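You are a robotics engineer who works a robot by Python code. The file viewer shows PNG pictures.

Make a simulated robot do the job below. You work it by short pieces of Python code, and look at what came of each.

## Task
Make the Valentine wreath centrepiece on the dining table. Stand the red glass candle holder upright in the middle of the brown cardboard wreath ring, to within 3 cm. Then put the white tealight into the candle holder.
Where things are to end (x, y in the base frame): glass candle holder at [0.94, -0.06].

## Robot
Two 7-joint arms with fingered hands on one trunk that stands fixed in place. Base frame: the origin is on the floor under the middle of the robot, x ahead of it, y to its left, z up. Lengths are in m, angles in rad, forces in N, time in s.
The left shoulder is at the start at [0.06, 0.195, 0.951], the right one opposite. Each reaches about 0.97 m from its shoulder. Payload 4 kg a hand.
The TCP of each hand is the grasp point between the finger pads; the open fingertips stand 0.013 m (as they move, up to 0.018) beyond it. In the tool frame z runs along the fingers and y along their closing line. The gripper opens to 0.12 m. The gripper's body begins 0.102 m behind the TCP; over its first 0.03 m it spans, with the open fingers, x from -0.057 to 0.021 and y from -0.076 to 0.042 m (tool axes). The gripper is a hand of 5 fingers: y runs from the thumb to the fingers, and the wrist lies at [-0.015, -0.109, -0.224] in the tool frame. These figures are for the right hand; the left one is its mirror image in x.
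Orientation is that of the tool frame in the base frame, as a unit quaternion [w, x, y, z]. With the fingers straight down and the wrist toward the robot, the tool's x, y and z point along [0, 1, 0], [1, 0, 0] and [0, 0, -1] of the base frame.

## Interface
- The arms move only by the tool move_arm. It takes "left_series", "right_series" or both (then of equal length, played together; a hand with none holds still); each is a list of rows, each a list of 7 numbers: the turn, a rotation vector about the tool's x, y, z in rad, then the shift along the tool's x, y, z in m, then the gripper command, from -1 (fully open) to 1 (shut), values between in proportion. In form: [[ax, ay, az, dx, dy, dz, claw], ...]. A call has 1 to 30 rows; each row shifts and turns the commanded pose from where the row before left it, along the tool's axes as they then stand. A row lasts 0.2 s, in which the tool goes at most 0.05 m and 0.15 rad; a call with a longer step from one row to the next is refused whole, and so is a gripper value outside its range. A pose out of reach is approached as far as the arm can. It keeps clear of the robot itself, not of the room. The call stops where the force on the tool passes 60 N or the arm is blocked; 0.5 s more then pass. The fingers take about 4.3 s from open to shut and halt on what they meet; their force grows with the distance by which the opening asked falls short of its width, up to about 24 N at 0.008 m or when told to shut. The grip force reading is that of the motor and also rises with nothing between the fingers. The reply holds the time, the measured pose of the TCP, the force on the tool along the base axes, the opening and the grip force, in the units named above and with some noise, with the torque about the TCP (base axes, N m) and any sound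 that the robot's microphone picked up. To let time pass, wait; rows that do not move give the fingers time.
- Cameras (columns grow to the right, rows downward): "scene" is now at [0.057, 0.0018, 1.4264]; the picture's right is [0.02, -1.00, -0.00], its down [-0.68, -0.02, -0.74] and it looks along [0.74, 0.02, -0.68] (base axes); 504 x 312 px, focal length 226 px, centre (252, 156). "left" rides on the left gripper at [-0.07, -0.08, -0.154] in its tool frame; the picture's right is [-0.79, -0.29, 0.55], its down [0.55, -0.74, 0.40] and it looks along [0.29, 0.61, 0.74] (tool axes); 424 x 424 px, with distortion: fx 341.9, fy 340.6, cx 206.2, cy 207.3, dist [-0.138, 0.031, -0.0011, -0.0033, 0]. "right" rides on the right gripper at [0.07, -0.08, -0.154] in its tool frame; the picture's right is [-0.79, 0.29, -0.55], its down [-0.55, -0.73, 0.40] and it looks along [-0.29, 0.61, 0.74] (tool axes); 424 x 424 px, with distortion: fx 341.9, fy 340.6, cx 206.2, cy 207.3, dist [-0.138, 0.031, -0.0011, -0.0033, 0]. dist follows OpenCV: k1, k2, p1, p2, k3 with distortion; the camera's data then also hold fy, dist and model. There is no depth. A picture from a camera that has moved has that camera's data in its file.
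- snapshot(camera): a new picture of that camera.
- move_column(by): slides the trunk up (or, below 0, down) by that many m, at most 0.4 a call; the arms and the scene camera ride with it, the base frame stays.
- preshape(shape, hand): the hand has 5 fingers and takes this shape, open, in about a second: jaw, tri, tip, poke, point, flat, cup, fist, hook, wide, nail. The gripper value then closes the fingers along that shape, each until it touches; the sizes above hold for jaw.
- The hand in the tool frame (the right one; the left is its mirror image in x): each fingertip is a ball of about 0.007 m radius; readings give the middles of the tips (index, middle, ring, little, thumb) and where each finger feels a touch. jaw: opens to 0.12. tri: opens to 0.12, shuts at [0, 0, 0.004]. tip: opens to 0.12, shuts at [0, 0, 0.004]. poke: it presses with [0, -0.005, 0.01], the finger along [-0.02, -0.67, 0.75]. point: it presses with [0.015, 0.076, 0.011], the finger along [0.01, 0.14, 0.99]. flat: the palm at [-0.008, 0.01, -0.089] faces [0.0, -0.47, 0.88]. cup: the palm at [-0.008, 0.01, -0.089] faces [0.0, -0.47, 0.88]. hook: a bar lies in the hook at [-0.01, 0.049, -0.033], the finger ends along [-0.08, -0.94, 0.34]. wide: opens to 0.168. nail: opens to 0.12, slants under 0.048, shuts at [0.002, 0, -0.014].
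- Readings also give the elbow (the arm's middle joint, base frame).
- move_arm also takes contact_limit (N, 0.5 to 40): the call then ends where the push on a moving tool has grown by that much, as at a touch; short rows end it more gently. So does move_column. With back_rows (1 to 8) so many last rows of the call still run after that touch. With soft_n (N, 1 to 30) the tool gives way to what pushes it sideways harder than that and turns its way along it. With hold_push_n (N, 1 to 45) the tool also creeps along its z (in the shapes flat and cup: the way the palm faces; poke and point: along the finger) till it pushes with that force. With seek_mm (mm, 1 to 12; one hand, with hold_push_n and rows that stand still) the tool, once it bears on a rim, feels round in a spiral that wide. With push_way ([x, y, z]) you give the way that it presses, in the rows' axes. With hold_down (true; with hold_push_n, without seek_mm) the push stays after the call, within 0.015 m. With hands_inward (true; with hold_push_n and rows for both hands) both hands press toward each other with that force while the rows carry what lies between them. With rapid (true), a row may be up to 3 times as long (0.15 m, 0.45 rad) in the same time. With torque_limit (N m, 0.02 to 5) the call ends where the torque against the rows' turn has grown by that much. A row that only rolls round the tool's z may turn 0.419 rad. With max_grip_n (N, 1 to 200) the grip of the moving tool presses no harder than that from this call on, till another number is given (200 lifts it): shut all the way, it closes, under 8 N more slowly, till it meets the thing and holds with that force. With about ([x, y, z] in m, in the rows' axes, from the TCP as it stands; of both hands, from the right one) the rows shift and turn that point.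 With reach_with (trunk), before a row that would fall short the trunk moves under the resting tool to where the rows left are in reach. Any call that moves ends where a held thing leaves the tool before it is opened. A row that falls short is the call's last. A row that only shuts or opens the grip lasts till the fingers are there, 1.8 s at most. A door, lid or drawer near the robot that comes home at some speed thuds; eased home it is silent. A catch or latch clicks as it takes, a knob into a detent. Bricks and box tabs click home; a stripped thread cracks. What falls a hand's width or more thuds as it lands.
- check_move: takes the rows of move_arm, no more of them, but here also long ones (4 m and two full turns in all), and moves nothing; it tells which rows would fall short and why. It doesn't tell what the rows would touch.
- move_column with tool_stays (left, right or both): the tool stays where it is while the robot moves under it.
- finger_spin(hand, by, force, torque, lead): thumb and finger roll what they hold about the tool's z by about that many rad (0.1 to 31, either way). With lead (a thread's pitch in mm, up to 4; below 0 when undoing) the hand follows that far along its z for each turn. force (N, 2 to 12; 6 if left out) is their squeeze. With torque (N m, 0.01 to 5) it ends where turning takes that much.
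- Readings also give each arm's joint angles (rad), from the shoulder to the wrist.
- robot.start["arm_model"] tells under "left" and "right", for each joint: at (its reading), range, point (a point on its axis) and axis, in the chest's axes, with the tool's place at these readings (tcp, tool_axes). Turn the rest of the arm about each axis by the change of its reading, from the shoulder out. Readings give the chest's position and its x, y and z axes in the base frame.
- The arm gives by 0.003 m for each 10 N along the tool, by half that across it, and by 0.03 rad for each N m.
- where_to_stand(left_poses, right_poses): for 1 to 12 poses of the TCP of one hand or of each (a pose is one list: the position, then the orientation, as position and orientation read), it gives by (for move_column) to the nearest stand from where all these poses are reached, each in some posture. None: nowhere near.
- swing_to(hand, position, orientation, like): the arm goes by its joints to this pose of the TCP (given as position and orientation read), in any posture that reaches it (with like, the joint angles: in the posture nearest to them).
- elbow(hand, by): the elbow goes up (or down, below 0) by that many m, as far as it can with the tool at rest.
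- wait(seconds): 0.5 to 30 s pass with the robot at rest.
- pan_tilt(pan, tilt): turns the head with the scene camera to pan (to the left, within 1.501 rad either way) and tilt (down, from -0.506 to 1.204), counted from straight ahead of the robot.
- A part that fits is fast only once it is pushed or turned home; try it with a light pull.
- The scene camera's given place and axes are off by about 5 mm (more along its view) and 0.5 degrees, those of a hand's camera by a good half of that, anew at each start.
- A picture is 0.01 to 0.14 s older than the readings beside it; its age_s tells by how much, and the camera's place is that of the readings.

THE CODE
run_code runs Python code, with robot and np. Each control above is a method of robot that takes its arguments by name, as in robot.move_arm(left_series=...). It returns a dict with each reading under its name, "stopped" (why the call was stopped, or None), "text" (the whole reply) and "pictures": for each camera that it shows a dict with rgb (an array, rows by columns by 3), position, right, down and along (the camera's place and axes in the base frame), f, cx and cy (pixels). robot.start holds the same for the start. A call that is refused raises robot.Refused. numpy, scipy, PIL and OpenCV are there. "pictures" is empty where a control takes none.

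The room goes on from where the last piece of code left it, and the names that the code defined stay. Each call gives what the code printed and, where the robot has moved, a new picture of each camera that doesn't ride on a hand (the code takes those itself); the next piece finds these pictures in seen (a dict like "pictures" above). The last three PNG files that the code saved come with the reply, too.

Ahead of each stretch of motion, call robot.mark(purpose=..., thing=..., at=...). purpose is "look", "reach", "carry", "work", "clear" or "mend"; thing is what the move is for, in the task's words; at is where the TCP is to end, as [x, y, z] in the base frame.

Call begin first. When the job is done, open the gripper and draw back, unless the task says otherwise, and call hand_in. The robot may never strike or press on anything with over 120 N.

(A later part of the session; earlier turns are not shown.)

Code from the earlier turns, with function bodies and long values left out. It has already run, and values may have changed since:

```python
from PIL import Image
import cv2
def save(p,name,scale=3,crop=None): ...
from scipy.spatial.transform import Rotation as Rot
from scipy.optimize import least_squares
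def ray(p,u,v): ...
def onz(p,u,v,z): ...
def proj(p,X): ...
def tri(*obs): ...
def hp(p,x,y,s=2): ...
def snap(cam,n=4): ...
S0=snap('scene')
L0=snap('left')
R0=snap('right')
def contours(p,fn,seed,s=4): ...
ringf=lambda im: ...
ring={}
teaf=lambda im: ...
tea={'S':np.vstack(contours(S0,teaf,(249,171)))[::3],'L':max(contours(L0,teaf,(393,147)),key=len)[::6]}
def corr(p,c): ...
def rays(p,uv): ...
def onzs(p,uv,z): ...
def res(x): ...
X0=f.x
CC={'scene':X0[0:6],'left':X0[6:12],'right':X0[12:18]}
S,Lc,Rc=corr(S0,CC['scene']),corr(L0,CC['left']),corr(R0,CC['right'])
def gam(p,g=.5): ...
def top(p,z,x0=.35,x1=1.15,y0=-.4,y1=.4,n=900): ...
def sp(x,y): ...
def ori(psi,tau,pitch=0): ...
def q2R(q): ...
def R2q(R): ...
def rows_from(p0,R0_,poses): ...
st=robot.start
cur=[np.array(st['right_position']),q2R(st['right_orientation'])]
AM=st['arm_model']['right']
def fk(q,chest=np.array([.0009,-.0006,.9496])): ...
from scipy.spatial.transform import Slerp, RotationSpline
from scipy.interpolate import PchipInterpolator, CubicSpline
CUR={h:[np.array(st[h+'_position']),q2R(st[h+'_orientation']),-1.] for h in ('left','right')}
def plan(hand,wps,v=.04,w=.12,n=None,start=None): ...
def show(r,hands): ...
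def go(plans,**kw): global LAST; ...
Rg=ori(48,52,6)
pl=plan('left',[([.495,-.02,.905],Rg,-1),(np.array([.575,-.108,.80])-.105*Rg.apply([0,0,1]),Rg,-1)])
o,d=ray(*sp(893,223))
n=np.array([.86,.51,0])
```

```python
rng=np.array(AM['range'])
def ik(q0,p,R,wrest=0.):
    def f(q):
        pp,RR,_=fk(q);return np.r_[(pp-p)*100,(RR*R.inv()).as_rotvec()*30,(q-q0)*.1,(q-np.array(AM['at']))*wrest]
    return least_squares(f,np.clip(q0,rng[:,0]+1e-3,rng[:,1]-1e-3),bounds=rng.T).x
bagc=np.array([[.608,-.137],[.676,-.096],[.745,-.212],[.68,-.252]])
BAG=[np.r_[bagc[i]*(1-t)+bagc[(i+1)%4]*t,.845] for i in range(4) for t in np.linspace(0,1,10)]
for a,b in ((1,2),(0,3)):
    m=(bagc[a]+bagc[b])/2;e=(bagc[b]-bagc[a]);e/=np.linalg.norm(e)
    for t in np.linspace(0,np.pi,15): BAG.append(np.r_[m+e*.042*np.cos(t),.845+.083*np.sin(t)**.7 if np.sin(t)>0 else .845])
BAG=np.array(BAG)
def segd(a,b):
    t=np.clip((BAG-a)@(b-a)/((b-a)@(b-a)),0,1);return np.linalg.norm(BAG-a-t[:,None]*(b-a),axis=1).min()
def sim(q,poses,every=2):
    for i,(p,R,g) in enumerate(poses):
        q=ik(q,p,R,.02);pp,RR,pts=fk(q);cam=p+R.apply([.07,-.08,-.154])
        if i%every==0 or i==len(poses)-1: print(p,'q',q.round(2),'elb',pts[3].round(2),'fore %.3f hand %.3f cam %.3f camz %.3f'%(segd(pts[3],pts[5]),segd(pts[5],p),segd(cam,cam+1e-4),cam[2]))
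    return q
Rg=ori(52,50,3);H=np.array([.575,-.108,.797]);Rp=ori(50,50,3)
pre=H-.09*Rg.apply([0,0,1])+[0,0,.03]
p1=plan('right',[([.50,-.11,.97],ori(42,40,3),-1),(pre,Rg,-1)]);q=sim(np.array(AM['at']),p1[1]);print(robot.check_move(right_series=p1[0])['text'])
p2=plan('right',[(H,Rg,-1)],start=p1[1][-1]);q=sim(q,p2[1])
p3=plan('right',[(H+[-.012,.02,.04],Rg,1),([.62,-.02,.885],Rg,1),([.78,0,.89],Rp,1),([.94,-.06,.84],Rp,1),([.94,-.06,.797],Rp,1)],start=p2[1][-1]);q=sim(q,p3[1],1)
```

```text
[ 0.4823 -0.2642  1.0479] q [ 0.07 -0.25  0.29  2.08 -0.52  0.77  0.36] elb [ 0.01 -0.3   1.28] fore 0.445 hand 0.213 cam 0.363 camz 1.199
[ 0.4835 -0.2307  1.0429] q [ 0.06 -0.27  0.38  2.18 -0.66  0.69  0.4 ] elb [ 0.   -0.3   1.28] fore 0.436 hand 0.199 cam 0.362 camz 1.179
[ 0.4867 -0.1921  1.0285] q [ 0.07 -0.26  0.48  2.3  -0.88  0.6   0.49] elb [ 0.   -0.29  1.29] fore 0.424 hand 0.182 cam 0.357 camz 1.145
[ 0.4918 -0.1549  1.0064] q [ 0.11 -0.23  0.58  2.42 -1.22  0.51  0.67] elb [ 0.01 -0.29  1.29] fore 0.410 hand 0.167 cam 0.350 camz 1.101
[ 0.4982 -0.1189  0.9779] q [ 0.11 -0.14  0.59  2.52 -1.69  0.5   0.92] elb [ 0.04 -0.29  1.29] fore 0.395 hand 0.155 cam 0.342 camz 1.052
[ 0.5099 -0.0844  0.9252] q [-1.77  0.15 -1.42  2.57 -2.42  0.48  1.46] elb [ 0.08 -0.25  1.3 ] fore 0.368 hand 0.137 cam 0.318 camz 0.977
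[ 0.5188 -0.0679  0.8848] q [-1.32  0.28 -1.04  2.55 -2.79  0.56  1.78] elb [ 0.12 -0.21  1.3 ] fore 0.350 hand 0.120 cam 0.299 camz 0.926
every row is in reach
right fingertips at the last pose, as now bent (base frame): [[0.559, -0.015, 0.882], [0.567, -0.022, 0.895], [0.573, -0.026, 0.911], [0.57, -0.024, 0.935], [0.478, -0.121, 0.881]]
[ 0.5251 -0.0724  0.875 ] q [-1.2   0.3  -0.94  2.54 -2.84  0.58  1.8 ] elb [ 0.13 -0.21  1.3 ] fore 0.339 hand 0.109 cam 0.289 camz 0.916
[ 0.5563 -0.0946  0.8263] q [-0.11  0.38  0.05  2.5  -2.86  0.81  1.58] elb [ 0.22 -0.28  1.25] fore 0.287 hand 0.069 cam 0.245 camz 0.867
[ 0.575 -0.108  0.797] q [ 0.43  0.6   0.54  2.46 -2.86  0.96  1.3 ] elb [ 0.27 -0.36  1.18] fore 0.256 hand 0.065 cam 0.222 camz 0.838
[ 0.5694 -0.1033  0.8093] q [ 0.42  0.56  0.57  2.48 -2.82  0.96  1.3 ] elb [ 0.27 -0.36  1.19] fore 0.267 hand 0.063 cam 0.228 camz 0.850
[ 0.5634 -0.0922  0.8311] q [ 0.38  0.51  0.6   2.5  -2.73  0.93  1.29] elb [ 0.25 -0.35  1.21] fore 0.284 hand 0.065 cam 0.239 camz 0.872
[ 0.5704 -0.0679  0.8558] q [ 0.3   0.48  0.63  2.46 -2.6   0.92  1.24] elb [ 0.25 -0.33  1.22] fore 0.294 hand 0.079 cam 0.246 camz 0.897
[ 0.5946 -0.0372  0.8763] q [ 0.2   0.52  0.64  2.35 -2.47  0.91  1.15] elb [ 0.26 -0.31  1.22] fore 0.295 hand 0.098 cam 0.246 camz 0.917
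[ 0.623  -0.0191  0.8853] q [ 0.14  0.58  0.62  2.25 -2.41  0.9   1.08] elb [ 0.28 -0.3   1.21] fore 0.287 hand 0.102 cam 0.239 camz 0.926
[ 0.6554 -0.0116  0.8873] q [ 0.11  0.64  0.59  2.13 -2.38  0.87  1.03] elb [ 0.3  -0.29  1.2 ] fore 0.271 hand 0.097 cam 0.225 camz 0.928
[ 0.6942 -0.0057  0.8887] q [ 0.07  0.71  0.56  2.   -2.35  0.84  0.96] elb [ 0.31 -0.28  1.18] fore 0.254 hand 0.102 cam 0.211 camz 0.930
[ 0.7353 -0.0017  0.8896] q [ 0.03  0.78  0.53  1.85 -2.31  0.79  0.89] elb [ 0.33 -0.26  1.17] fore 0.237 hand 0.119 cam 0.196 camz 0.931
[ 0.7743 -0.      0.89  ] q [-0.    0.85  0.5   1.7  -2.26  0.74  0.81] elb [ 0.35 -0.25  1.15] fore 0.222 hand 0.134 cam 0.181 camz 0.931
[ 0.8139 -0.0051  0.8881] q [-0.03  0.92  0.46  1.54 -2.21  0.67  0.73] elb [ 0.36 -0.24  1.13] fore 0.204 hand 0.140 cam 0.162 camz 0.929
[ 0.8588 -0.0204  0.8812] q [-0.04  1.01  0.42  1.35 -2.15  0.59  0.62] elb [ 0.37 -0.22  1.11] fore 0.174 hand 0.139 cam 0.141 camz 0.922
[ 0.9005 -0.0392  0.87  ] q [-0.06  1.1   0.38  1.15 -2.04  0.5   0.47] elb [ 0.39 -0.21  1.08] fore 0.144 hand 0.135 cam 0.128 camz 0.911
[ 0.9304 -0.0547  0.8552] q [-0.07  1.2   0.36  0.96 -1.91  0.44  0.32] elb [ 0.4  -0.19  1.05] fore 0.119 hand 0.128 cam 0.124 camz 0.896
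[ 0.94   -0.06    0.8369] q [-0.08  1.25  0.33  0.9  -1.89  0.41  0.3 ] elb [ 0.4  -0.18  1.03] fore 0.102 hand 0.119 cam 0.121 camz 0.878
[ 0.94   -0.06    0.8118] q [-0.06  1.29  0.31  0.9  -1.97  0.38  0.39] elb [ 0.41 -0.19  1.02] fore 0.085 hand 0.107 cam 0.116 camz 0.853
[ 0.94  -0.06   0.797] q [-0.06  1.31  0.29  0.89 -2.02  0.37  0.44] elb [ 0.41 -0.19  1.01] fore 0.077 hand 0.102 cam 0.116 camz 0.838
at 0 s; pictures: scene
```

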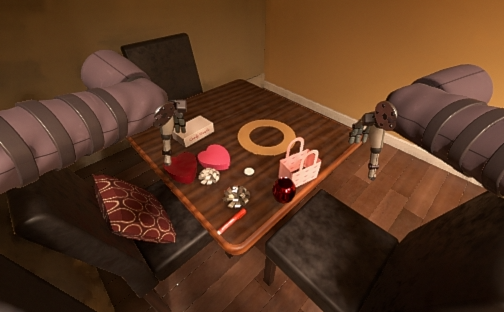

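```python
for psi in (65,78,90):
    Rg=ori(psi,48,3);h=np.array([np.sin(np.radians(psi)),-np.cos(np.radians(psi)),0])
    pre=H-.025*h+[0,0,.085]
    print(psi)
    p1=plan('right',[([.535,-.125,.97],ori(psi*.8,38,2),-1),(pre,Rg,-1)]);q=sim(np.array(AM['at']),p1[1],3)
    p2=plan('right',[(H,Rg,-1)],start=p1[1][-1]);q=sim(q,p2[1],9)
    print(robot.check_move(right_series=p1[0]+p2[0])['text'])
```

```text
65
[ 0.4837 -0.2649  1.0479] q [ 0.07 -0.25  0.29  2.07 -0.51  0.77  0.35] elb [ 0.01 -0.3   1.28] fore 0.444 hand 0.212 cam 0.363 camz 1.199
[ 0.4965 -0.2189  1.0396] q [ 0.04 -0.24  0.37  2.18 -0.67  0.64  0.31] elb [ 0.01 -0.3   1.28] fore 0.426 hand 0.185 cam 0.355 camz 1.170
[ 0.5131 -0.1729  1.0157] q [ 0.06 -0.2   0.46  2.31 -0.96  0.45  0.34] elb [ 0.03 -0.3   1.29] fore 0.399 hand 0.153 cam 0.337 camz 1.120
[ 0.5315 -0.1321  0.9783] q [ 0.12 -0.11  0.46  2.44 -1.65  0.27  0.67] elb [ 0.06 -0.3   1.29] fore 0.363 hand 0.124 cam 0.310 camz 1.058
[ 0.5499 -0.1009  0.8962] q [ 0.82  0.23  0.97  2.48 -2.86  0.43  1.32] elb [ 0.15 -0.36  1.25] fore 0.305 hand 0.085 cam 0.261 camz 0.947
[ 0.5523 -0.0974  0.882 ] q [ 0.85  0.34  1.    2.5  -2.86  0.52  1.21] elb [ 0.17 -0.38  1.23] fore 0.297 hand 0.078 cam 0.253 camz 0.929
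[ 0.5549 -0.0986  0.8726] q [ 0.85  0.4   0.99  2.5  -2.86  0.56  1.17] elb [ 0.19 -0.39  1.22] fore 0.291 hand 0.071 cam 0.248 camz 0.919
[ 0.575 -0.108  0.797] q [ 0.96  0.92  1.03  2.47 -2.86  0.85  0.73] elb [ 0.25 -0.47  1.06] fore 0.248 hand 0.064 cam 0.215 camz 0.844
every row is in reach
right fingertips at the last pose, as now bent (base frame): [[0.602, -0.046, 0.794], [0.612, -0.052, 0.807], [0.619, -0.055, 0.823], [0.616, -0.054, 0.846], [0.547, -0.169, 0.793]]
78
[ 0.4837 -0.2653  1.0479] q [ 0.07 -0.25  0.28  2.07 -0.51  0.76  0.34] elb [ 0.01 -0.3   1.28] fore 0.445 hand 0.212 cam 0.363 camz 1.200
[ 0.4952 -0.2228  1.0418] q [ 0.02 -0.24  0.34  2.16 -0.6   0.64  0.24] elb [ 0.01 -0.3   1.28] fore 0.429 hand 0.188 cam 0.358 camz 1.175
[ 0.5092 -0.1815  1.0241] q [-0.   -0.22  0.37  2.26 -0.73  0.46  0.13] elb [ 0.02 -0.3   1.28] fore 0.406 hand 0.161 cam 0.345 camz 1.135
[ 0.524  -0.1466  0.996 ] q [ 0.04 -0.17  0.42  2.37 -0.98  0.25  0.09] elb [ 0.03 -0.3   1.29] fore 0.376 hand 0.136 cam 0.322 camz 1.085
[ 0.5394 -0.1176  0.9524] q [-1.39 -0.16 -1.21  2.45 -2.37  0.12  0.9 ] elb [ 0.09 -0.36  1.26] fore 0.334 hand 0.111 cam 0.287 camz 1.019
[ 0.5505 -0.1028  0.882 ] q [-1.93 -0.66 -1.79  2.51 -2.64  0.43  0.6 ] elb [ 0.17 -0.47  1.14] fore 0.284 hand 0.076 cam 0.247 camz 0.929
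[ 0.5533 -0.1034  0.8726] q [-1.95 -0.72 -1.81  2.51 -2.63  0.47  0.54] elb [ 0.18 -0.48  1.12] fore 0.278 hand 0.070 cam 0.242 camz 0.919
[ 0.575 -0.108  0.797] q [-2.   -1.06 -1.97  2.46 -2.74  0.63  0.33] elb [ 0.22 -0.5   1.01] fore 0.235 hand 0.063 cam 0.209 camz 0.844
every row is in reach
right fingertips at the last pose, as now bent (base frame): [[0.588, -0.042, 0.794], [0.599, -0.045, 0.807], [0.606, -0.046, 0.823], [0.603, -0.046, 0.846], [0.562, -0.173, 0.793]]
90
[ 0.4836 -0.2652  1.0479] q [ 0.07 -0.25  0.28  2.07 -0.5   0.76  0.34] elb [ 0.01 -0.3   1.28] fore 0.445 hand 0.212 cam 0.363 camz 1.200
[ 0.4946 -0.2227  1.0426] q [ 0.   -0.25  0.31  2.15 -0.55  0.63  0.18] elb [ 0.01 -0.3   1.28] fore 0.431 hand 0.189 cam 0.361 camz 1.177
[ 0.5076 -0.1823  1.0271] q [-0.06 -0.23  0.31  2.24 -0.59  0.46 -0.03] elb [ 0.02 -0.31  1.28] fore 0.409 hand 0.165 cam 0.349 camz 1.139
[ 0.5212 -0.1498  1.0024] q [-0.15 -0.18  0.25  2.3  -0.59  0.29 -0.33] elb [ 0.03 -0.31  1.28] fore 0.380 hand 0.142 cam 0.327 camz 1.094
[ 0.5352 -0.1247  0.9695] q [-0.37 -0.1   0.03  2.32 -0.36  0.17 -0.89] elb [ 0.06 -0.31  1.28] fore 0.343 hand 0.119 cam 0.294 camz 1.045
[ 0.5483 -0.1095  0.8934] q [-0.26  0.1  -0.17  2.16  1.23  0.38 -2.91] elb [ 0.13 -0.3   1.28] fore 0.278 hand 0.082 cam 0.245 camz 0.943
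[ 0.55  -0.108  0.882] q [ 0.23  0.14  0.31  2.16  1.25  0.37 -3.  ] elb [ 0.14 -0.32  1.27] fore 0.270 hand 0.075 cam 0.240 camz 0.929
[ 0.5528 -0.108   0.8726] q [ 0.57  0.19  0.68  2.16  1.2   0.3  -3.  ] elb [ 0.15 -0.34  1.26] fore 0.264 hand 0.068 cam 0.235 camz 0.919
[ 0.575 -0.108  0.797] q [ 0.9   0.59  1.07  2.17  0.8  -0.02 -2.88] elb [ 0.22 -0.43  1.17] fore 0.221 hand 0.061 cam 0.201 camz 0.844
every row is in reach
right fingertips at the last pose, as now bent (base frame): [[0.574, -0.04, 0.794], [0.585, -0.041, 0.806], [0.593, -0.041, 0.822], [0.589, -0.041, 0.846], [0.576, -0.174, 0.793]]
at 0 s; pictures: scene
```

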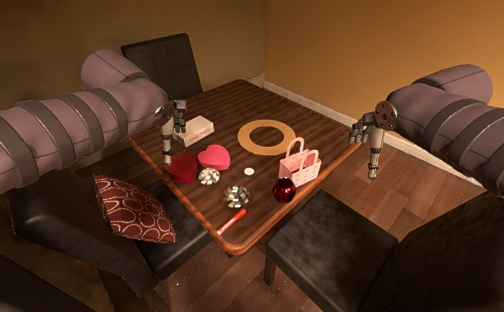

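```python
for z in (.45,.48,.5):
    a,b=onz(S,265,243,z),onz(S,322,189,z);print(z,a,b,np.linalg.norm(a-b),onz(S,400,240,z))
for z in (.85,.9,.95,1.):
    a,b=onz(S,121,45,z),onz(S,188,34,z);print(z,a,b,np.linalg.norm(a-b),onz(S,503,192,z))
save(gam(S0,.55),'s.png',2.5)
for psi in (45,50):
    Rg=ori(psi,50,3);h=np.array([np.sin(np.radians(psi)),-np.cos(np.radians(psi)),0])
    pre=H-.035*h+[0,0,.08]
    p1=plan('right',[([.535,-.115,.97],ori(psi*.8,38,2),-1),(pre,Rg,-1)]);q=sim(np.array(AM['at']),p1[1],3)
    p2=plan('right',[(H,Rg,-1)],start=p1[1][-1]);q=sim(q,p2[1],9)
    print(robot.check_move(right_series=p1[0]+p2[0])['text'])
```

```text
0.45 [ 0.5478 -0.0549  0.45  ] [ 0.864 -0.377  0.45 ] 0.4513386833606459 [ 0.5734 -0.6698  0.45  ]
0.48 [ 0.5329 -0.0533  0.48  ] [ 0.8393 -0.3655  0.48  ] 0.4374603418503076 [ 0.5576 -0.6492  0.48  ]
0.5 [ 0.5229 -0.0522  0.5   ] [ 0.8229 -0.3577  0.5   ] 0.4282081141767487 [ 0.5471 -0.6355  0.5   ]
0.85 [1.9849 1.0801 0.85  ] [2.3165 0.6157 0.85  ] 0.5706632910080861 [ 0.534  -0.8043  0.85  ]
0.9 [1.8178 0.9863 0.9   ] [2.1206 0.5621 0.9   ] 0.5210949181008356 [ 0.4929 -0.7345  0.9   ]
0.95 [1.6507 0.8924 0.95  ] [1.9247 0.5086 0.95  ] 0.4715265451935851 [ 0.4518 -0.6647  0.95  ]
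1.0 [1.4836 0.7985 1.    ] [1.7288 0.4551 1.    ] 0.42195817228633453 [ 0.4108 -0.5949  1.    ]
[ 0.4849 -0.2622  1.0478] q [ 0.07 -0.24  0.3   2.07 -0.53  0.77  0.37] elb [ 0.01 -0.3   1.28] fore 0.443 hand 0.210 cam 0.361 camz 1.199
[ 0.5045 -0.1981  1.0335] q [ 0.06 -0.19  0.46  2.2  -0.86  0.67  0.53] elb [ 0.03 -0.3   1.29] fore 0.414 hand 0.172 cam 0.344 camz 1.159
[ 0.5251 -0.1394  0.9954] q [ 0.05 -0.06  0.54  2.35 -1.4   0.62  0.8 ] elb [ 0.07 -0.3   1.29] fore 0.381 hand 0.136 cam 0.322 camz 1.088
[ 0.5443 -0.0947  0.9213] q [ 0.07  0.18  0.51  2.48 -2.16  0.76  1.2 ] elb [ 0.16 -0.3   1.27] fore 0.339 hand 0.108 cam 0.286 camz 0.976
[ 0.5503 -0.0833  0.877 ] q [ 0.09  0.34  0.48  2.51 -2.43  0.92  1.31] elb [ 0.21 -0.3   1.25] fore 0.320 hand 0.085 cam 0.267 camz 0.918
[ 0.553  -0.086   0.8681] q [ 0.1   0.37  0.47  2.51 -2.46  0.93  1.33] elb [ 0.22 -0.3   1.25] fore 0.314 hand 0.078 cam 0.261 camz 0.909
[ 0.575 -0.108  0.797] q [ 0.2   0.57  0.38  2.45 -2.72  1.03  1.41] elb [ 0.28 -0.32  1.2 ] fore 0.258 hand 0.065 cam 0.224 camz 0.838
every row is in reach
right fingertips at the last pose, as now bent (base frame): [[0.622, -0.06, 0.794], [0.629, -0.068, 0.807], [0.634, -0.073, 0.823], [0.631, -0.07, 0.847], [0.528, -0.156, 0.793]]
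[ 0.4847 -0.263   1.0478] q [ 0.07 -0.24  0.3   2.07 -0.52  0.77  0.36] elb [ 0.01 -0.3   1.28] fore 0.443 hand 0.211 cam 0.362 camz 1.199
[ 0.5029 -0.2047  1.0365] q [ 0.06 -0.2   0.44  2.19 -0.8   0.67  0.47] elb [ 0.02 -0.3   1.29] fore 0.418 hand 0.176 cam 0.347 camz 1.165
[ 0.5215 -0.1503  1.0053] q [ 0.06 -0.11  0.53  2.33 -1.25  0.57  0.68] elb [ 0.05 -0.3   1.29] fore 0.388 hand 0.143 cam 0.327 camz 1.104
[ 0.5383 -0.107   0.9556] q [ 0.07  0.04  0.51  2.45 -1.94  0.57  1.02] elb [ 0.11 -0.3   1.28] fore 0.355 hand 0.118 cam 0.303 camz 1.023
[ 0.5482 -0.0855  0.877 ] q [ 0.16  0.3   0.48  2.53 -2.56  0.82  1.33] elb [ 0.2  -0.31  1.26] fore 0.318 hand 0.085 cam 0.265 camz 0.918
[ 0.5512 -0.088   0.8681] q [ 0.18  0.33  0.47  2.52 -2.6   0.84  1.34] elb [ 0.21 -0.31  1.25] fore 0.311 hand 0.079 cam 0.260 camz 0.909
[ 0.575 -0.108  0.797] q [ 0.28  0.56  0.41  2.46 -2.84  0.96  1.39] elb [ 0.27 -0.33  1.2 ] fore 0.257 hand 0.065 cam 0.222 camz 0.838
every row is in reach
right fingertips at the last pose, as now bent (base frame): [[0.617, -0.056, 0.794], [0.625, -0.064, 0.807], [0.631, -0.068, 0.823], [0.628, -0.066, 0.846], [0.533, -0.16, 0.793]]
at 0 s; pictures: scene, s.png
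```

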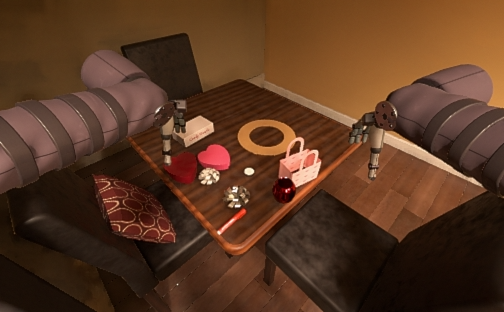

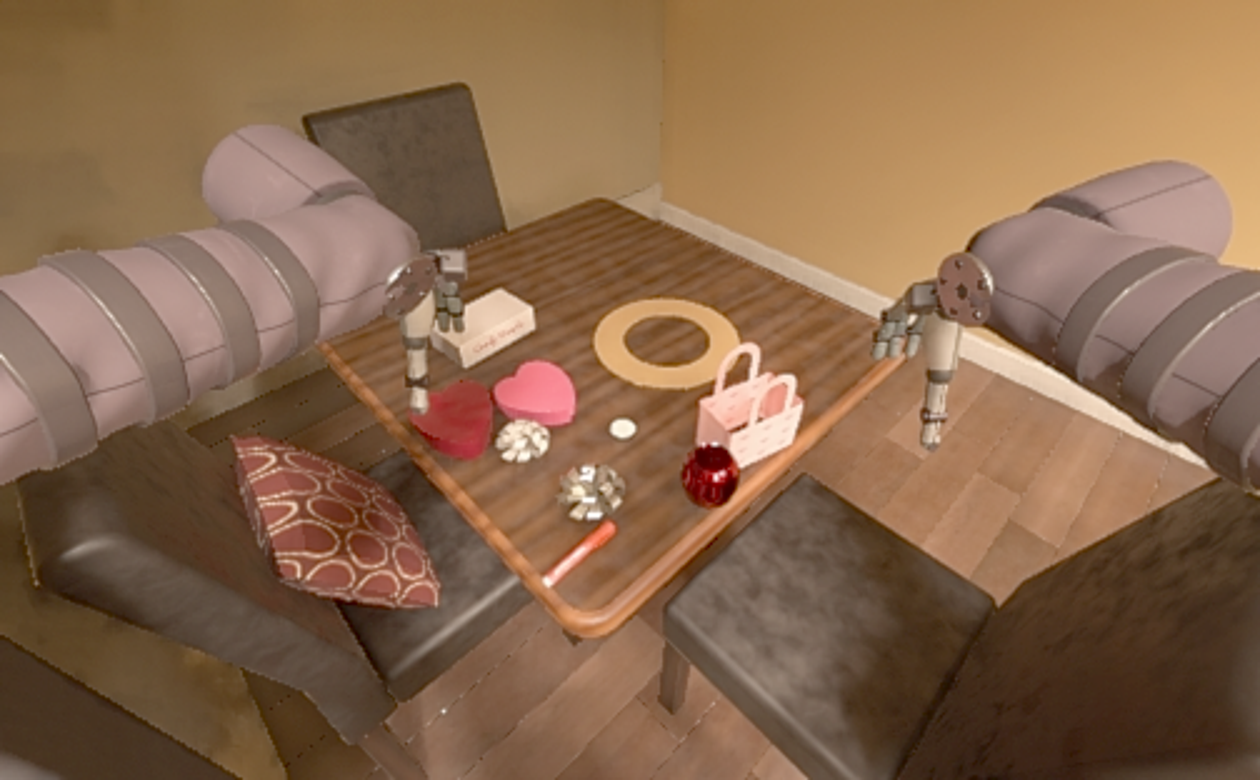

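```python
def hv(psi): return np.array([np.sin(np.radians(psi)),-np.cos(np.radians(psi)),0])
Rg=ori(46,50,3);pre=H-.04*hv(46)+[0,0,.075]
p1=plan('right',[([.533,-.115,.968],ori(37,38,2),-1),(pre,Rg,-1)])
c=robot.check_move(right_series=p1[0])['text'];print(c)
if c.startswith('every'):
    robot.mark(purpose='reach',thing='red glass candle holder',at=H.tolist())
    r=go({'right':p1})
    R1=snap('right');save(gam(R1,.6),'r.png',2.5)
```

```text
every row is in reach
right fingertips at the last pose, as now bent (base frame): [[0.592, -0.031, 0.869], [0.6, -0.039, 0.882], [0.605, -0.044, 0.899], [0.602, -0.042, 0.922], [0.5, -0.129, 0.868]]
right err [-0.0005  0.0007  0.0024] [0.0028 0.0001 0.0003]
t 4.2 stopped None chest [0.0013, -0.0003, 0.9496]
  right_position [0.5457, -0.0795, 0.8744]
  right_orientation [0.4, 0.35, 0.836, -0.135]
  right_contact_force [0.0, 0.3, -0.7]
  right_moment [-0.02, 0.02, -0.06]
  right_gripper_width 0.1197
  right_finger_force 0.1
  right_shape jaw
  right_fingertips [[0.0061, 0.0666, 0.0053], [-0.0109, 0.0668, 0.0053], [-0.0279, 0.0678, 0.0002], [-0.0434, 0.069, -0.0175], [-0.0004, -0.067, 0.0021]]
  right_joint angles [0.126, 0.351, 0.511, 2.527, -2.457, 0.934, 1.321]
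  right_elbow [0.2134, -0.3059, 1.2511]
  right joints allow a turn about the tool's z of [1.745, -4.189]
at 4 s; pictures: scene, r.png
```

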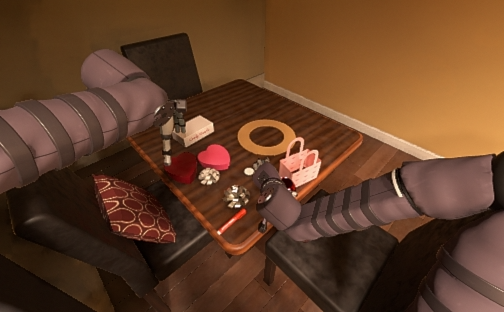

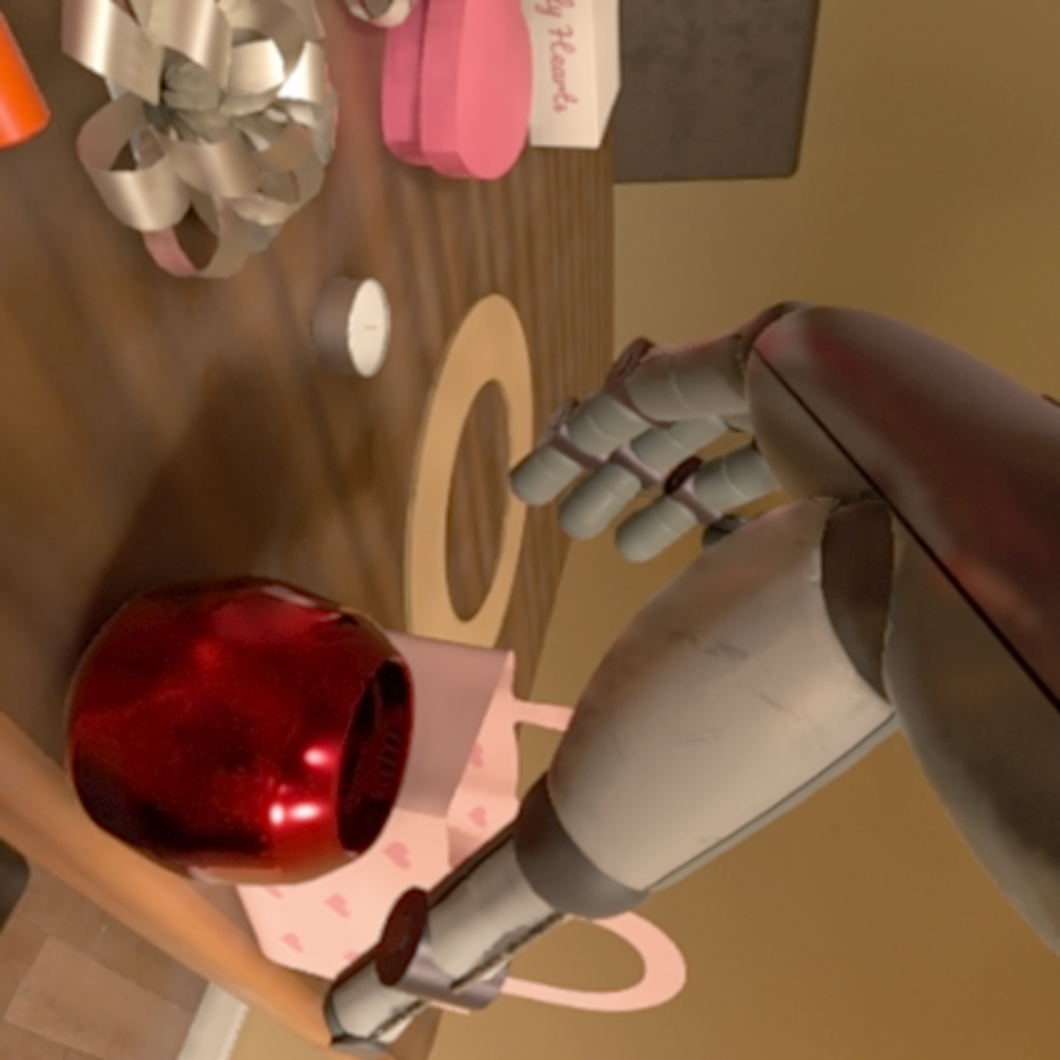

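```python
R1=snap('right',8)
save(gam(R1,.55),'r.png',7,(15,215,185,370))
save(gam(R1,.7),'l.png',16,(115,100,170,160))
save(gam(R1,.7),'s.png',6,(150,105,225,270))
```

```text
at 4 s; pictures: r.png, l.png, s.png
```

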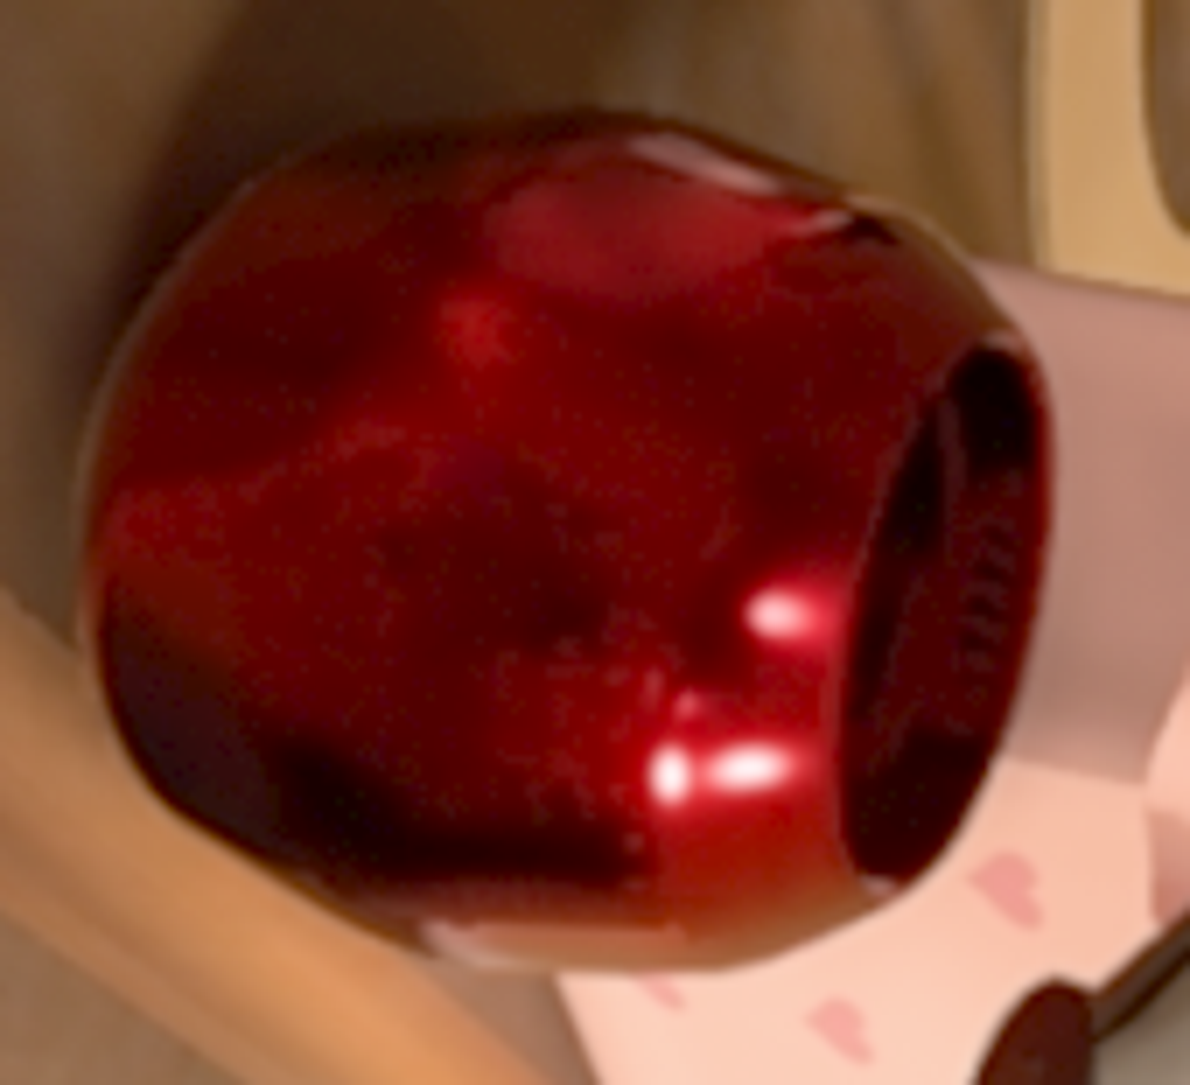

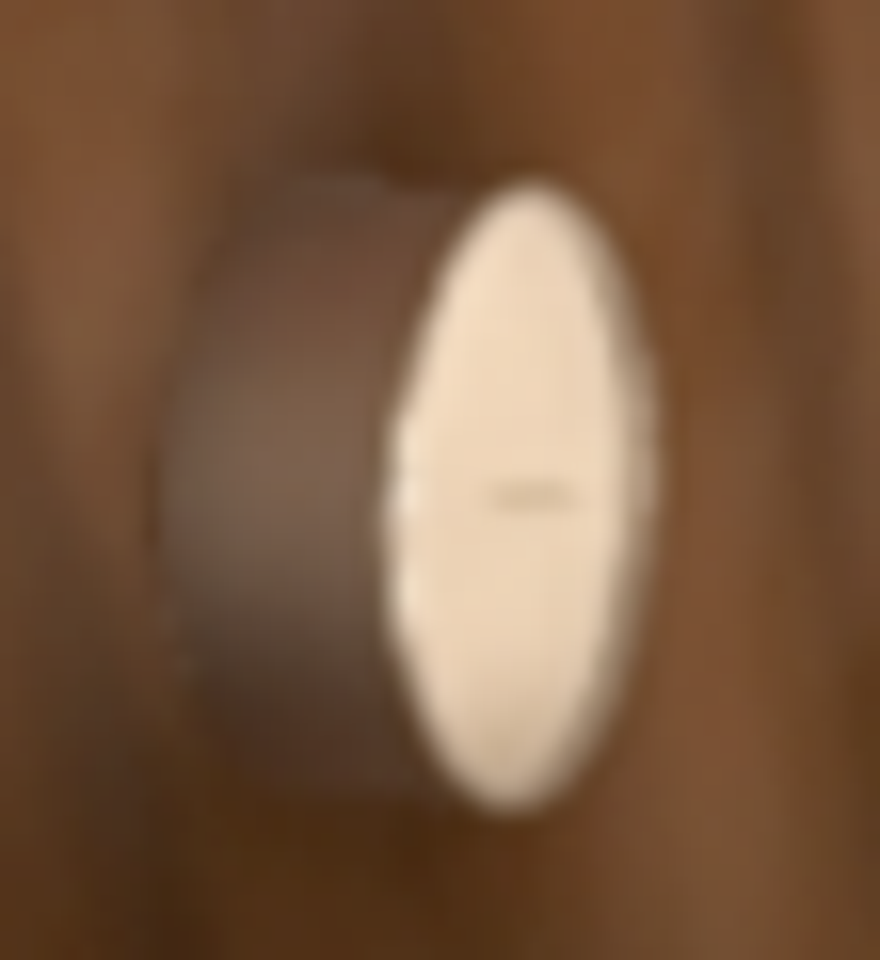

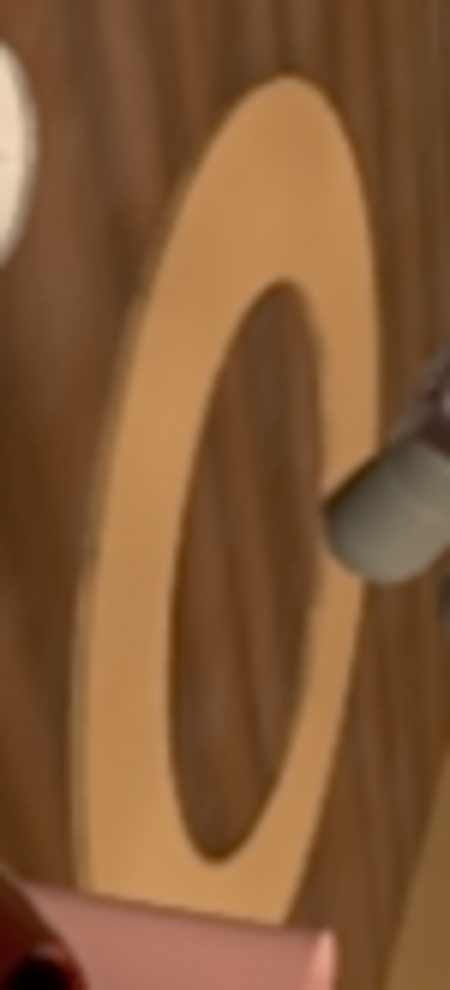

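```python
from scipy.spatial import ConvexHull
def px(pts,s,o=(0,0)): return np.array(pts,float)/s+np.array(o)-.5
TH=np.linspace(0,2*np.pi,73)
def circ(c,r,R=None):
    P=np.stack([r*np.cos(TH),r*np.sin(TH),0*TH],1)
    return np.array(c)+(P if R is None else R.apply(P))
def pdist(pts,poly):
    a,b=poly[:-1],poly[1:];e=b-a;w=pts[:,None]-a[None]
    t=np.clip((w*e).sum(2)/np.maximum((e*e).sum(1),1e-12),0,1);dv=w-t[...,None]*e;d=np.linalg.norm(dv,axis=2);j=d.argmin(1);i=np.arange(len(pts))
    return d[i,j]*np.sign((dv[i,j]*(pts-poly.mean(0))).sum(1))
def hull(p,P):
    uv=proj(p,P);h=ConvexHull(uv).vertices;return uv[np.r_[h,h[0]]]
def splitring(p,c):
    rr=np.linalg.norm(onzs(p,c,.757)[:,:2]-[.94,-.055],axis=1);return c[rr<.11][::4],c[rr>.11][::4]
OBS=[]
for k,p in (('S',S0),('L',L0),('R',R0)):
    a,b=splitring(p,ring[k]);OBS+=[(p,'ri',a,1.),(p,'ro',b,1.)]
OBS+=[(S0,'tt',tea['S'][::4],.7),(L0,'tt',tea['L'][::4],.7),
 (R1,'tt',px([(530,180),(600,230),(645,340),(660,460),(640,630),(590,760),(515,820),(440,760),(395,630),(382,520),(400,380),(450,250)],16,(115,100)),.5),
 (R1,'tb',px([(160,500),(168,400),(168,610),(205,730),(205,280)],16,(115,100)),.8),
 (R1,'ro',px([(288,75),(345,135),(372,250),(379,380),(350,680),(300,880),(84,750),(98,520),(140,320),(215,135)],6,(150,105)),.7),
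 (R1,'ri',px([(283,279),(324,350),(308,660),(265,810),(218,863),(175,780),(168,640),(190,460),(230,335)],6,(150,105)),.7),
 (S0,'hi',px([(290,280),(520,300),(405,212),(405,372)],16,(260,165)),.7),
 (R0,'hi',px([(10,232),(100,270),(165,330),(188,400),(160,480),(90,535),(10,550)],8,(0,130)),.7),
 (R1,'hi',px([(992,343),(1028,390),(1036,480),(1022,620),(985,760),(935,850),(885,882),(848,835),(840,720),(860,580),(900,450),(945,372)],7,(15,215)),.7),
 (R1,'hs',px([(75,520),(88,400),(150,280),(250,175),(370,125),(600,106),(720,135),(900,205),(975,262),(1035,335),(1058,450),(1040,620),(1000,765),(915,895),(830,935),(740,970),(600,974),(480,968),(330,905),(170,815),(100,720)],7,(15,215)),.7),
 (S0,'hs',px([(198,410),(575,400),(380,617),(250,555),(500,560)],16,(260,165)),.7),
 (R0,'hs',px([(258,450),(215,330),(228,620),(140,735),(10,785)],8,(0,130)),1.)]
def model(x):
    cx,cy,z,r1,r2,tx,ty,tz,tr,tb,hx,hy,hz,hr=x[18:32];pr=x[32:37];pz=np.r_[tb,x[37:40],hz]
    return dict(ri=circ([cx,cy,z],r1),ro=circ([cx,cy,z],r2),tt=circ([tx,ty,tz],tr),tb=circ([tx,ty,tb],tr),hi=circ([hx,hy,hz],hr),hs=np.vstack([circ([hx,hy,b],a) for a,b in zip(pr,pz)]))
xi=np.r_[X0,.755,.575,-.108,.833,.0245,.025,.034,.04,.035,.027,.77,.797,.82]
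def res(x):
    cc={'scene':x[0:6],'left':x[6:12],'right':x[12:18]};m=model(x)
    out=[x[0:3]/.004,x[3:6]/.006,x[6:9]/.0025,x[9:12]/.004,x[12:15]/.0025,x[15:18]/.004,[(x[20]-x[27]-.003)/.0015],(x[32:]-xi[32:])/.005]
    for p,k,pts,sg in OBS:
        q=corr(p,cc[p['cam']]);out.append(pdist(pts,hull(q,m[k]) if k=='hs' else proj(q,m[k]))/sg)
    return np.concatenate(out)
f=least_squares(res,xi,loss='soft_l1',f_scale=2,x_scale=.003);X1=f.x
sd=np.sqrt(np.diag(np.linalg.inv(f.jac.T@f.jac)))
print(X1[:18].reshape(3,6),np.std(f.fun))
for n_,a,b in zip('cx cy z r1 r2 tx ty tz tr tb hx hy hz hr pr0 pr1 pr2 pr3 pr4 z1 z2 z3'.split(),X1[18:],sd[18:]): print(n_,round(a,4),round(b,4))
CC={'scene':X1[0:6],'left':X1[6:12],'right':X1[12:18]}
def cc(p): return corr(p,CC[p['cam']])
def overlay(p,name,curves,s=2.5,crop=None,g=.6):
    crop=crop or (0,0,p['rgb'].shape[1],p['rgb'].shape[0]);save(gam(p,g),name,s,crop);im=np.array(Image.open(name))
    for C in curves:
        for u,v in (proj(cc(p),C)+.5-crop[:2])*s: cv2.circle(im,(int(round(u)),int(round(v))),1,(0,255,255),-1)
    Image.fromarray(im).save(name)
def tips(r,h='right'): return np.array(r[h+'_position'])+q2R(r[h+'_orientation']).apply(r[h+'_fingertips'])
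def ball(p,c,r=.007):
    d=c-p['position'];return circ(c,r,Rot.align_vectors([d/np.linalg.norm(d)],[[0,0,1]])[0])[::3]
overlay(R1,'r.png',list(model(X1).values())+[ball(R1,t) for t in tips(LAST)])
```

```text
[[ 0.0025 -0.0015  0.0008  0.002   0.0068  0.0015]
 [ 0.0004  0.0002 -0.0007 -0.0062  0.0001 -0.0013]
 [-0.0035 -0.0002 -0.0014 -0.0028  0.0035  0.0016]] 0.5298043941402336
cx 0.9369 0.0033
cy -0.0571 0.0016
z 0.7588 0.0014
r1 0.0843 0.0005
r2 0.1402 0.0007
tx 0.6856 0.0022
ty 0.0198 0.0016
tz 0.7719 0.0014
tr 0.0194 0.0002
tb 0.7567 0.0014
hx 0.5723 0.0018
hy -0.1061 0.001
hz 0.8346 0.0013
hr 0.0249 0.0002
pr0 0.0261 0.0011
pr1 0.0358 0.0005
pr2 0.0419 0.0004
pr3 0.0371 0.0011
pr4 0.0287 0.0005
z1 0.7665 0.0016
z2 0.796 0.0018
z3 0.8208 0.0024
at 4 s; pictures: r.png
```

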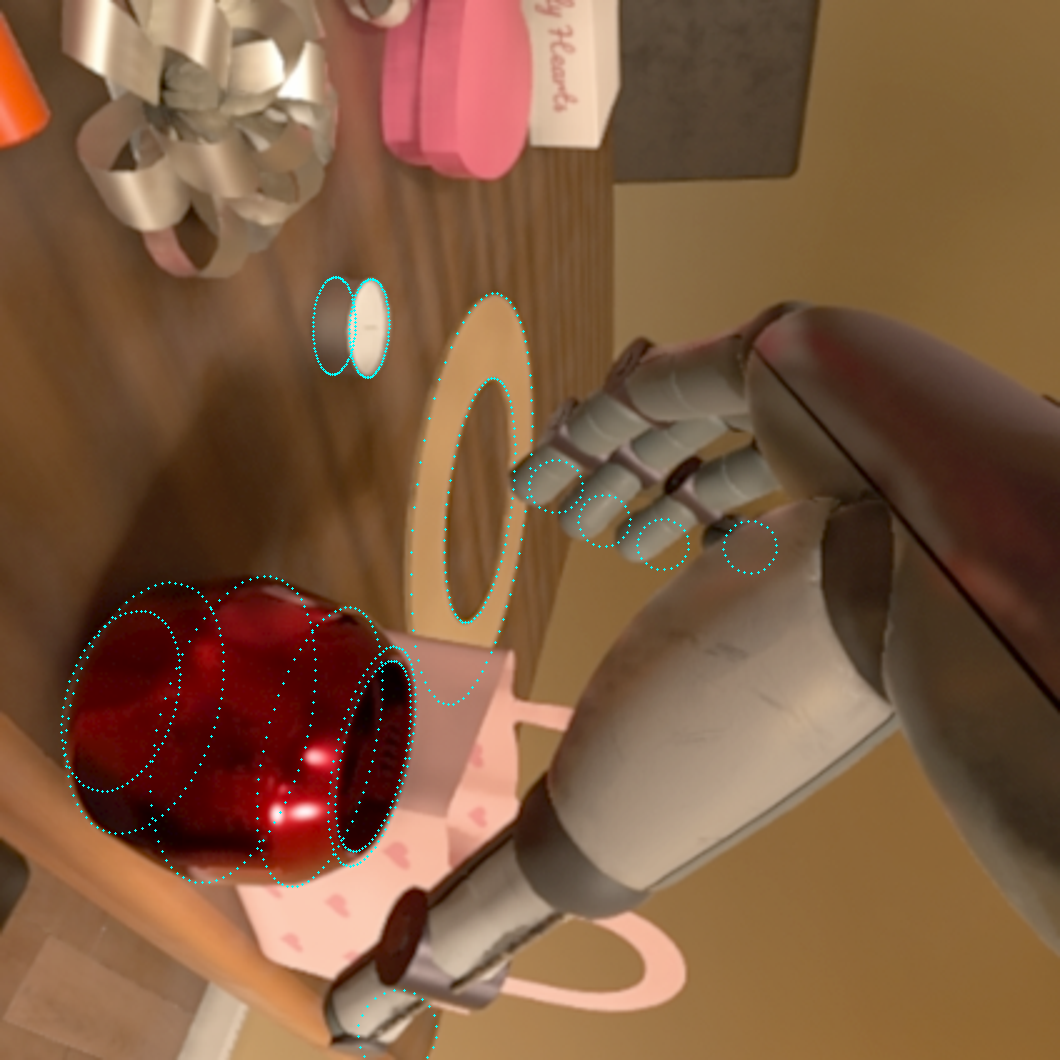

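```python
HC=np.array([.5725,-.1063,.794]);G=HC-.007*hv(46)
def gw(w): return 1-2*w/.12
r=go({'right':plan('right',[(G,Rg,gw(.108))],v=.022)})
R2=snap('right');overlay(R2,'r.png',[model(X1)['hs'],model(X1)['hi']]+[ball(R2,t) for t in tips(LAST)])
```

```text
right err [-0.0004  0.      0.0014] [ 0.0021 -0.0016  0.0006]
t 5.9 stopped None chest [0.0014, -0.0003, 0.9496]
  right_position [0.5671, -0.1014, 0.7954]
  right_orientation [0.401, 0.35, 0.836, -0.135]
  right_contact_force [-0.3, 1.0, -0.9]
  right_moment [0.0, 0.02, 0.01]
  right_gripper_width 0.1076
  right_finger_force 0.1
  right_shape jaw
  right_fingertips [[0.0054, 0.0607, 0.0048], [-0.0106, 0.061, 0.0048], [-0.0265, 0.0626, 0.0004], [-0.0435, 0.0643, -0.0158], [0.0003, -0.0627, 0.0033]]
  right_joint angles [0.209, 0.579, 0.4, 2.478, -2.737, 1.052, 1.412]
  right_elbow [0.2779, -0.319, 1.1975]
  right joints allow a turn about the tool's z of [1.571, -0.873]
at 6 s; pictures: scene, r.png
```

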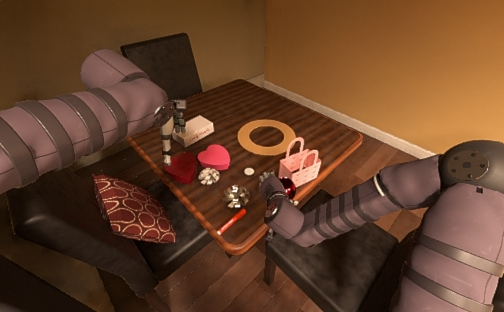

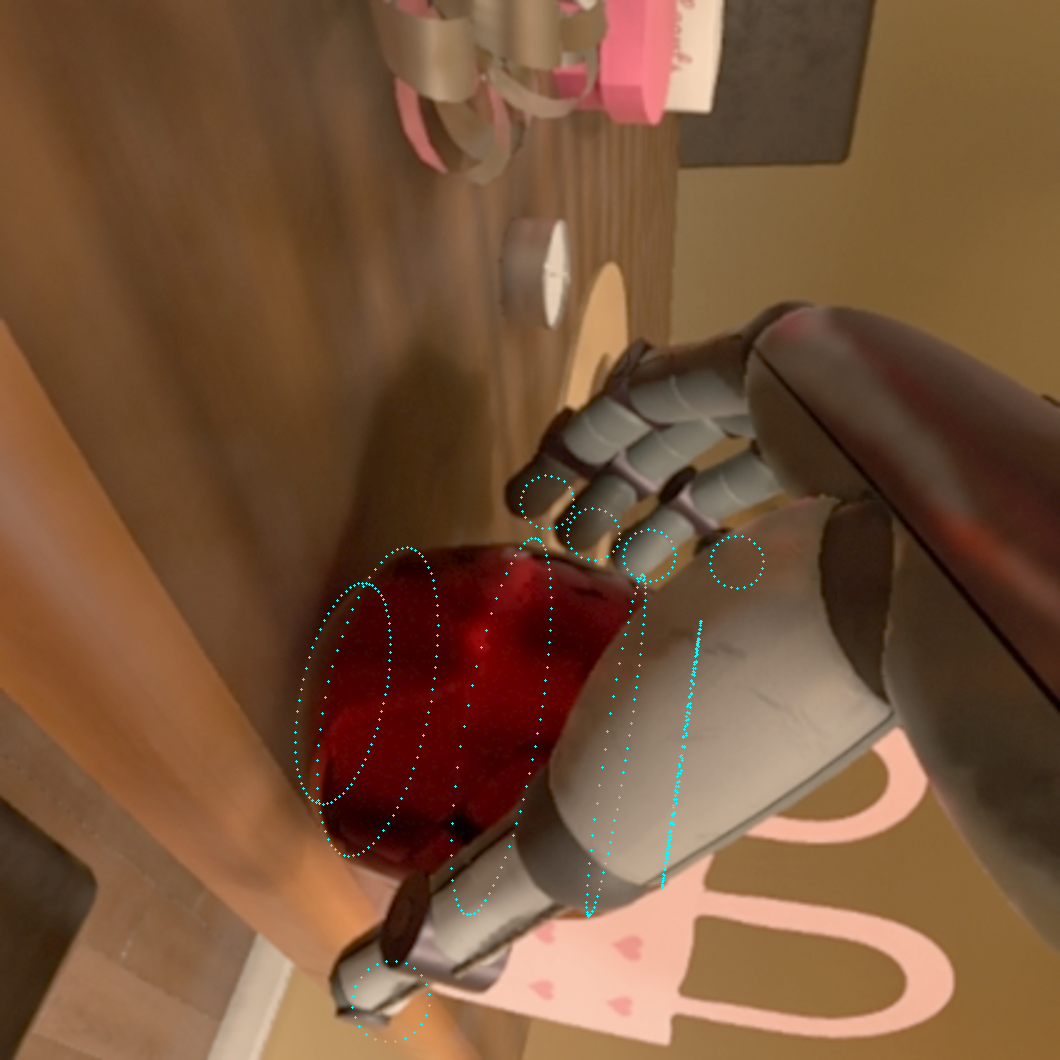

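```python
def grip(hand,g,n=1,**kw):
    p,R,_=CUR[hand];return go({hand:([[0]*6+[float(g)]]*n,[(p,R,g)]*n)},**kw)
r=grip('right',1,2,max_grip_n=14);print(r['text'])
R3=snap('right');overlay(R3,'r.png',[model(X1)['hs'],model(X1)['hi']]+[ball(R3,t) for t in tips(LAST)])
print(tips(r),np.linalg.norm(tips(r)[:,:2]-HC[:2],axis=1))
```

```text
right err [-0.0005 -0.0004  0.0011] [ 0.0012  0.0008 -0.0005]
t 8.0 stopped None chest [0.0014, -0.0004, 0.9496]
  right_position [0.567, -0.1018, 0.7951]
  right_orientation [0.4, 0.35, 0.836, -0.136]
  right_contact_force [-0.3, -0.6, 0.2]
  right_mean force [-0.21, -0.01, -0.02]
  right_moment [-0.04, 0.01, 0.0]
  right_gripper_width 0.0749
  right_finger_force 14.4
  right_shape jaw
  right_fingertips [[0.0059, 0.0415, 0.0045], [-0.0112, 0.0442, 0.004], [-0.0268, 0.0427, -0.0004], [-0.0435, 0.0417, -0.015], [0.0003, -0.0458, 0.0043]]
  right_touch [[0.0062, 0.0375, 0.0031], [-0.0118, 0.0405, 0.0054], [-0.0258, 0.0369, -0.0003], None, [-0.0005, -0.0409, 0.0042]]
  right_joint angles [0.208, 0.579, 0.4, 2.478, -2.733, 1.052, 1.408]
  right_elbow [0.2779, -0.319, 1.1975]
  right joints allow a turn about the tool's z of [1.571, -0.873]
time_s: 8.0
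left_position: [0.5185, 0.211, 1.0477]
left_orientation: [0.0, 0.707, 0.707, -0.001]
left_contact_force: [0.4, -0.2, 0.1]
left_mean force: [-0.08, -0.02, 0.01]
left_moment: [-0.01, -0.03, 0.0]
left_gripper_width: 0.1198
left_finger_force: 0.0
left_shape: jaw
left_fingertips: [[-0.006, 0.0671, 0.0047], [0.011, 0.067, 0.0052], [0.0284, 0.0677, 0.0002], [0.0428, 0.0687, -0.0177], [0.0001, -0.0665, 0.0023]]
left_joint angles: [-0.188, -0.124, 0.166, 2.028, -0.674, 0.806, 0.613]
left_elbow: [0.0508, 0.3111, 1.2836]
right_position: [0.567, -0.1018, 0.7951]
right_orientation: [0.4, 0.35, 0.836, -0.136]
right_contact_force: [-0.3, -0.6, 0.2]
right_mean force: [-0.21, -0.01, -0.02]
right_moment: [-0.04, 0.01, 0.0]
right_gripper_width: 0.0749
right_finger_force: 14.4
right_shape: jaw
right_fingertips: [[0.0059, 0.0415, 0.0045], [-0.0112, 0.0442, 0.004], [-0.0268, 0.0427, -0.0004], [-0.0435, 0.0417, -0.015], [0.0003, -0.0458, 0.0043]]
right_touch: [[0.0062, 0.0375, 0.0031], [-0.0118, 0.0405, 0.0054], [-0.0258, 0.0369, -0.0003], -, [-0.0005, -0.0409, 0.0042]]
right_joint angles: [0.208, 0.579, 0.4, 2.478, -2.733, 1.052, 1.408]
right_elbow: [0.2779, -0.319, 1.1975]
right joints allow a turn about the tool's z of: [1.571, -0.873]
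trunk travel left (down, up): [-0.373, 0.217]
chest position: [0.0014, -0.0004, 0.9496]
chest axes: [[1.0, -0.0001, -0.0014], [0.0001, 1.0, -0.0001], [0.0014, 0.0001, 1.0]]
head pan, tilt: [0.023, 0.744]
[[ 0.5958 -0.0715  0.7899]
 [ 0.6048 -0.0774  0.8034]
 [ 0.6081 -0.0837  0.8181]
 [ 0.6063 -0.085   0.8402]
 [ 0.5375 -0.1367  0.7897]] [0.0419 0.0434 0.0421 0.0399 0.0463]
at 8 s; pictures: scene, r.png
```

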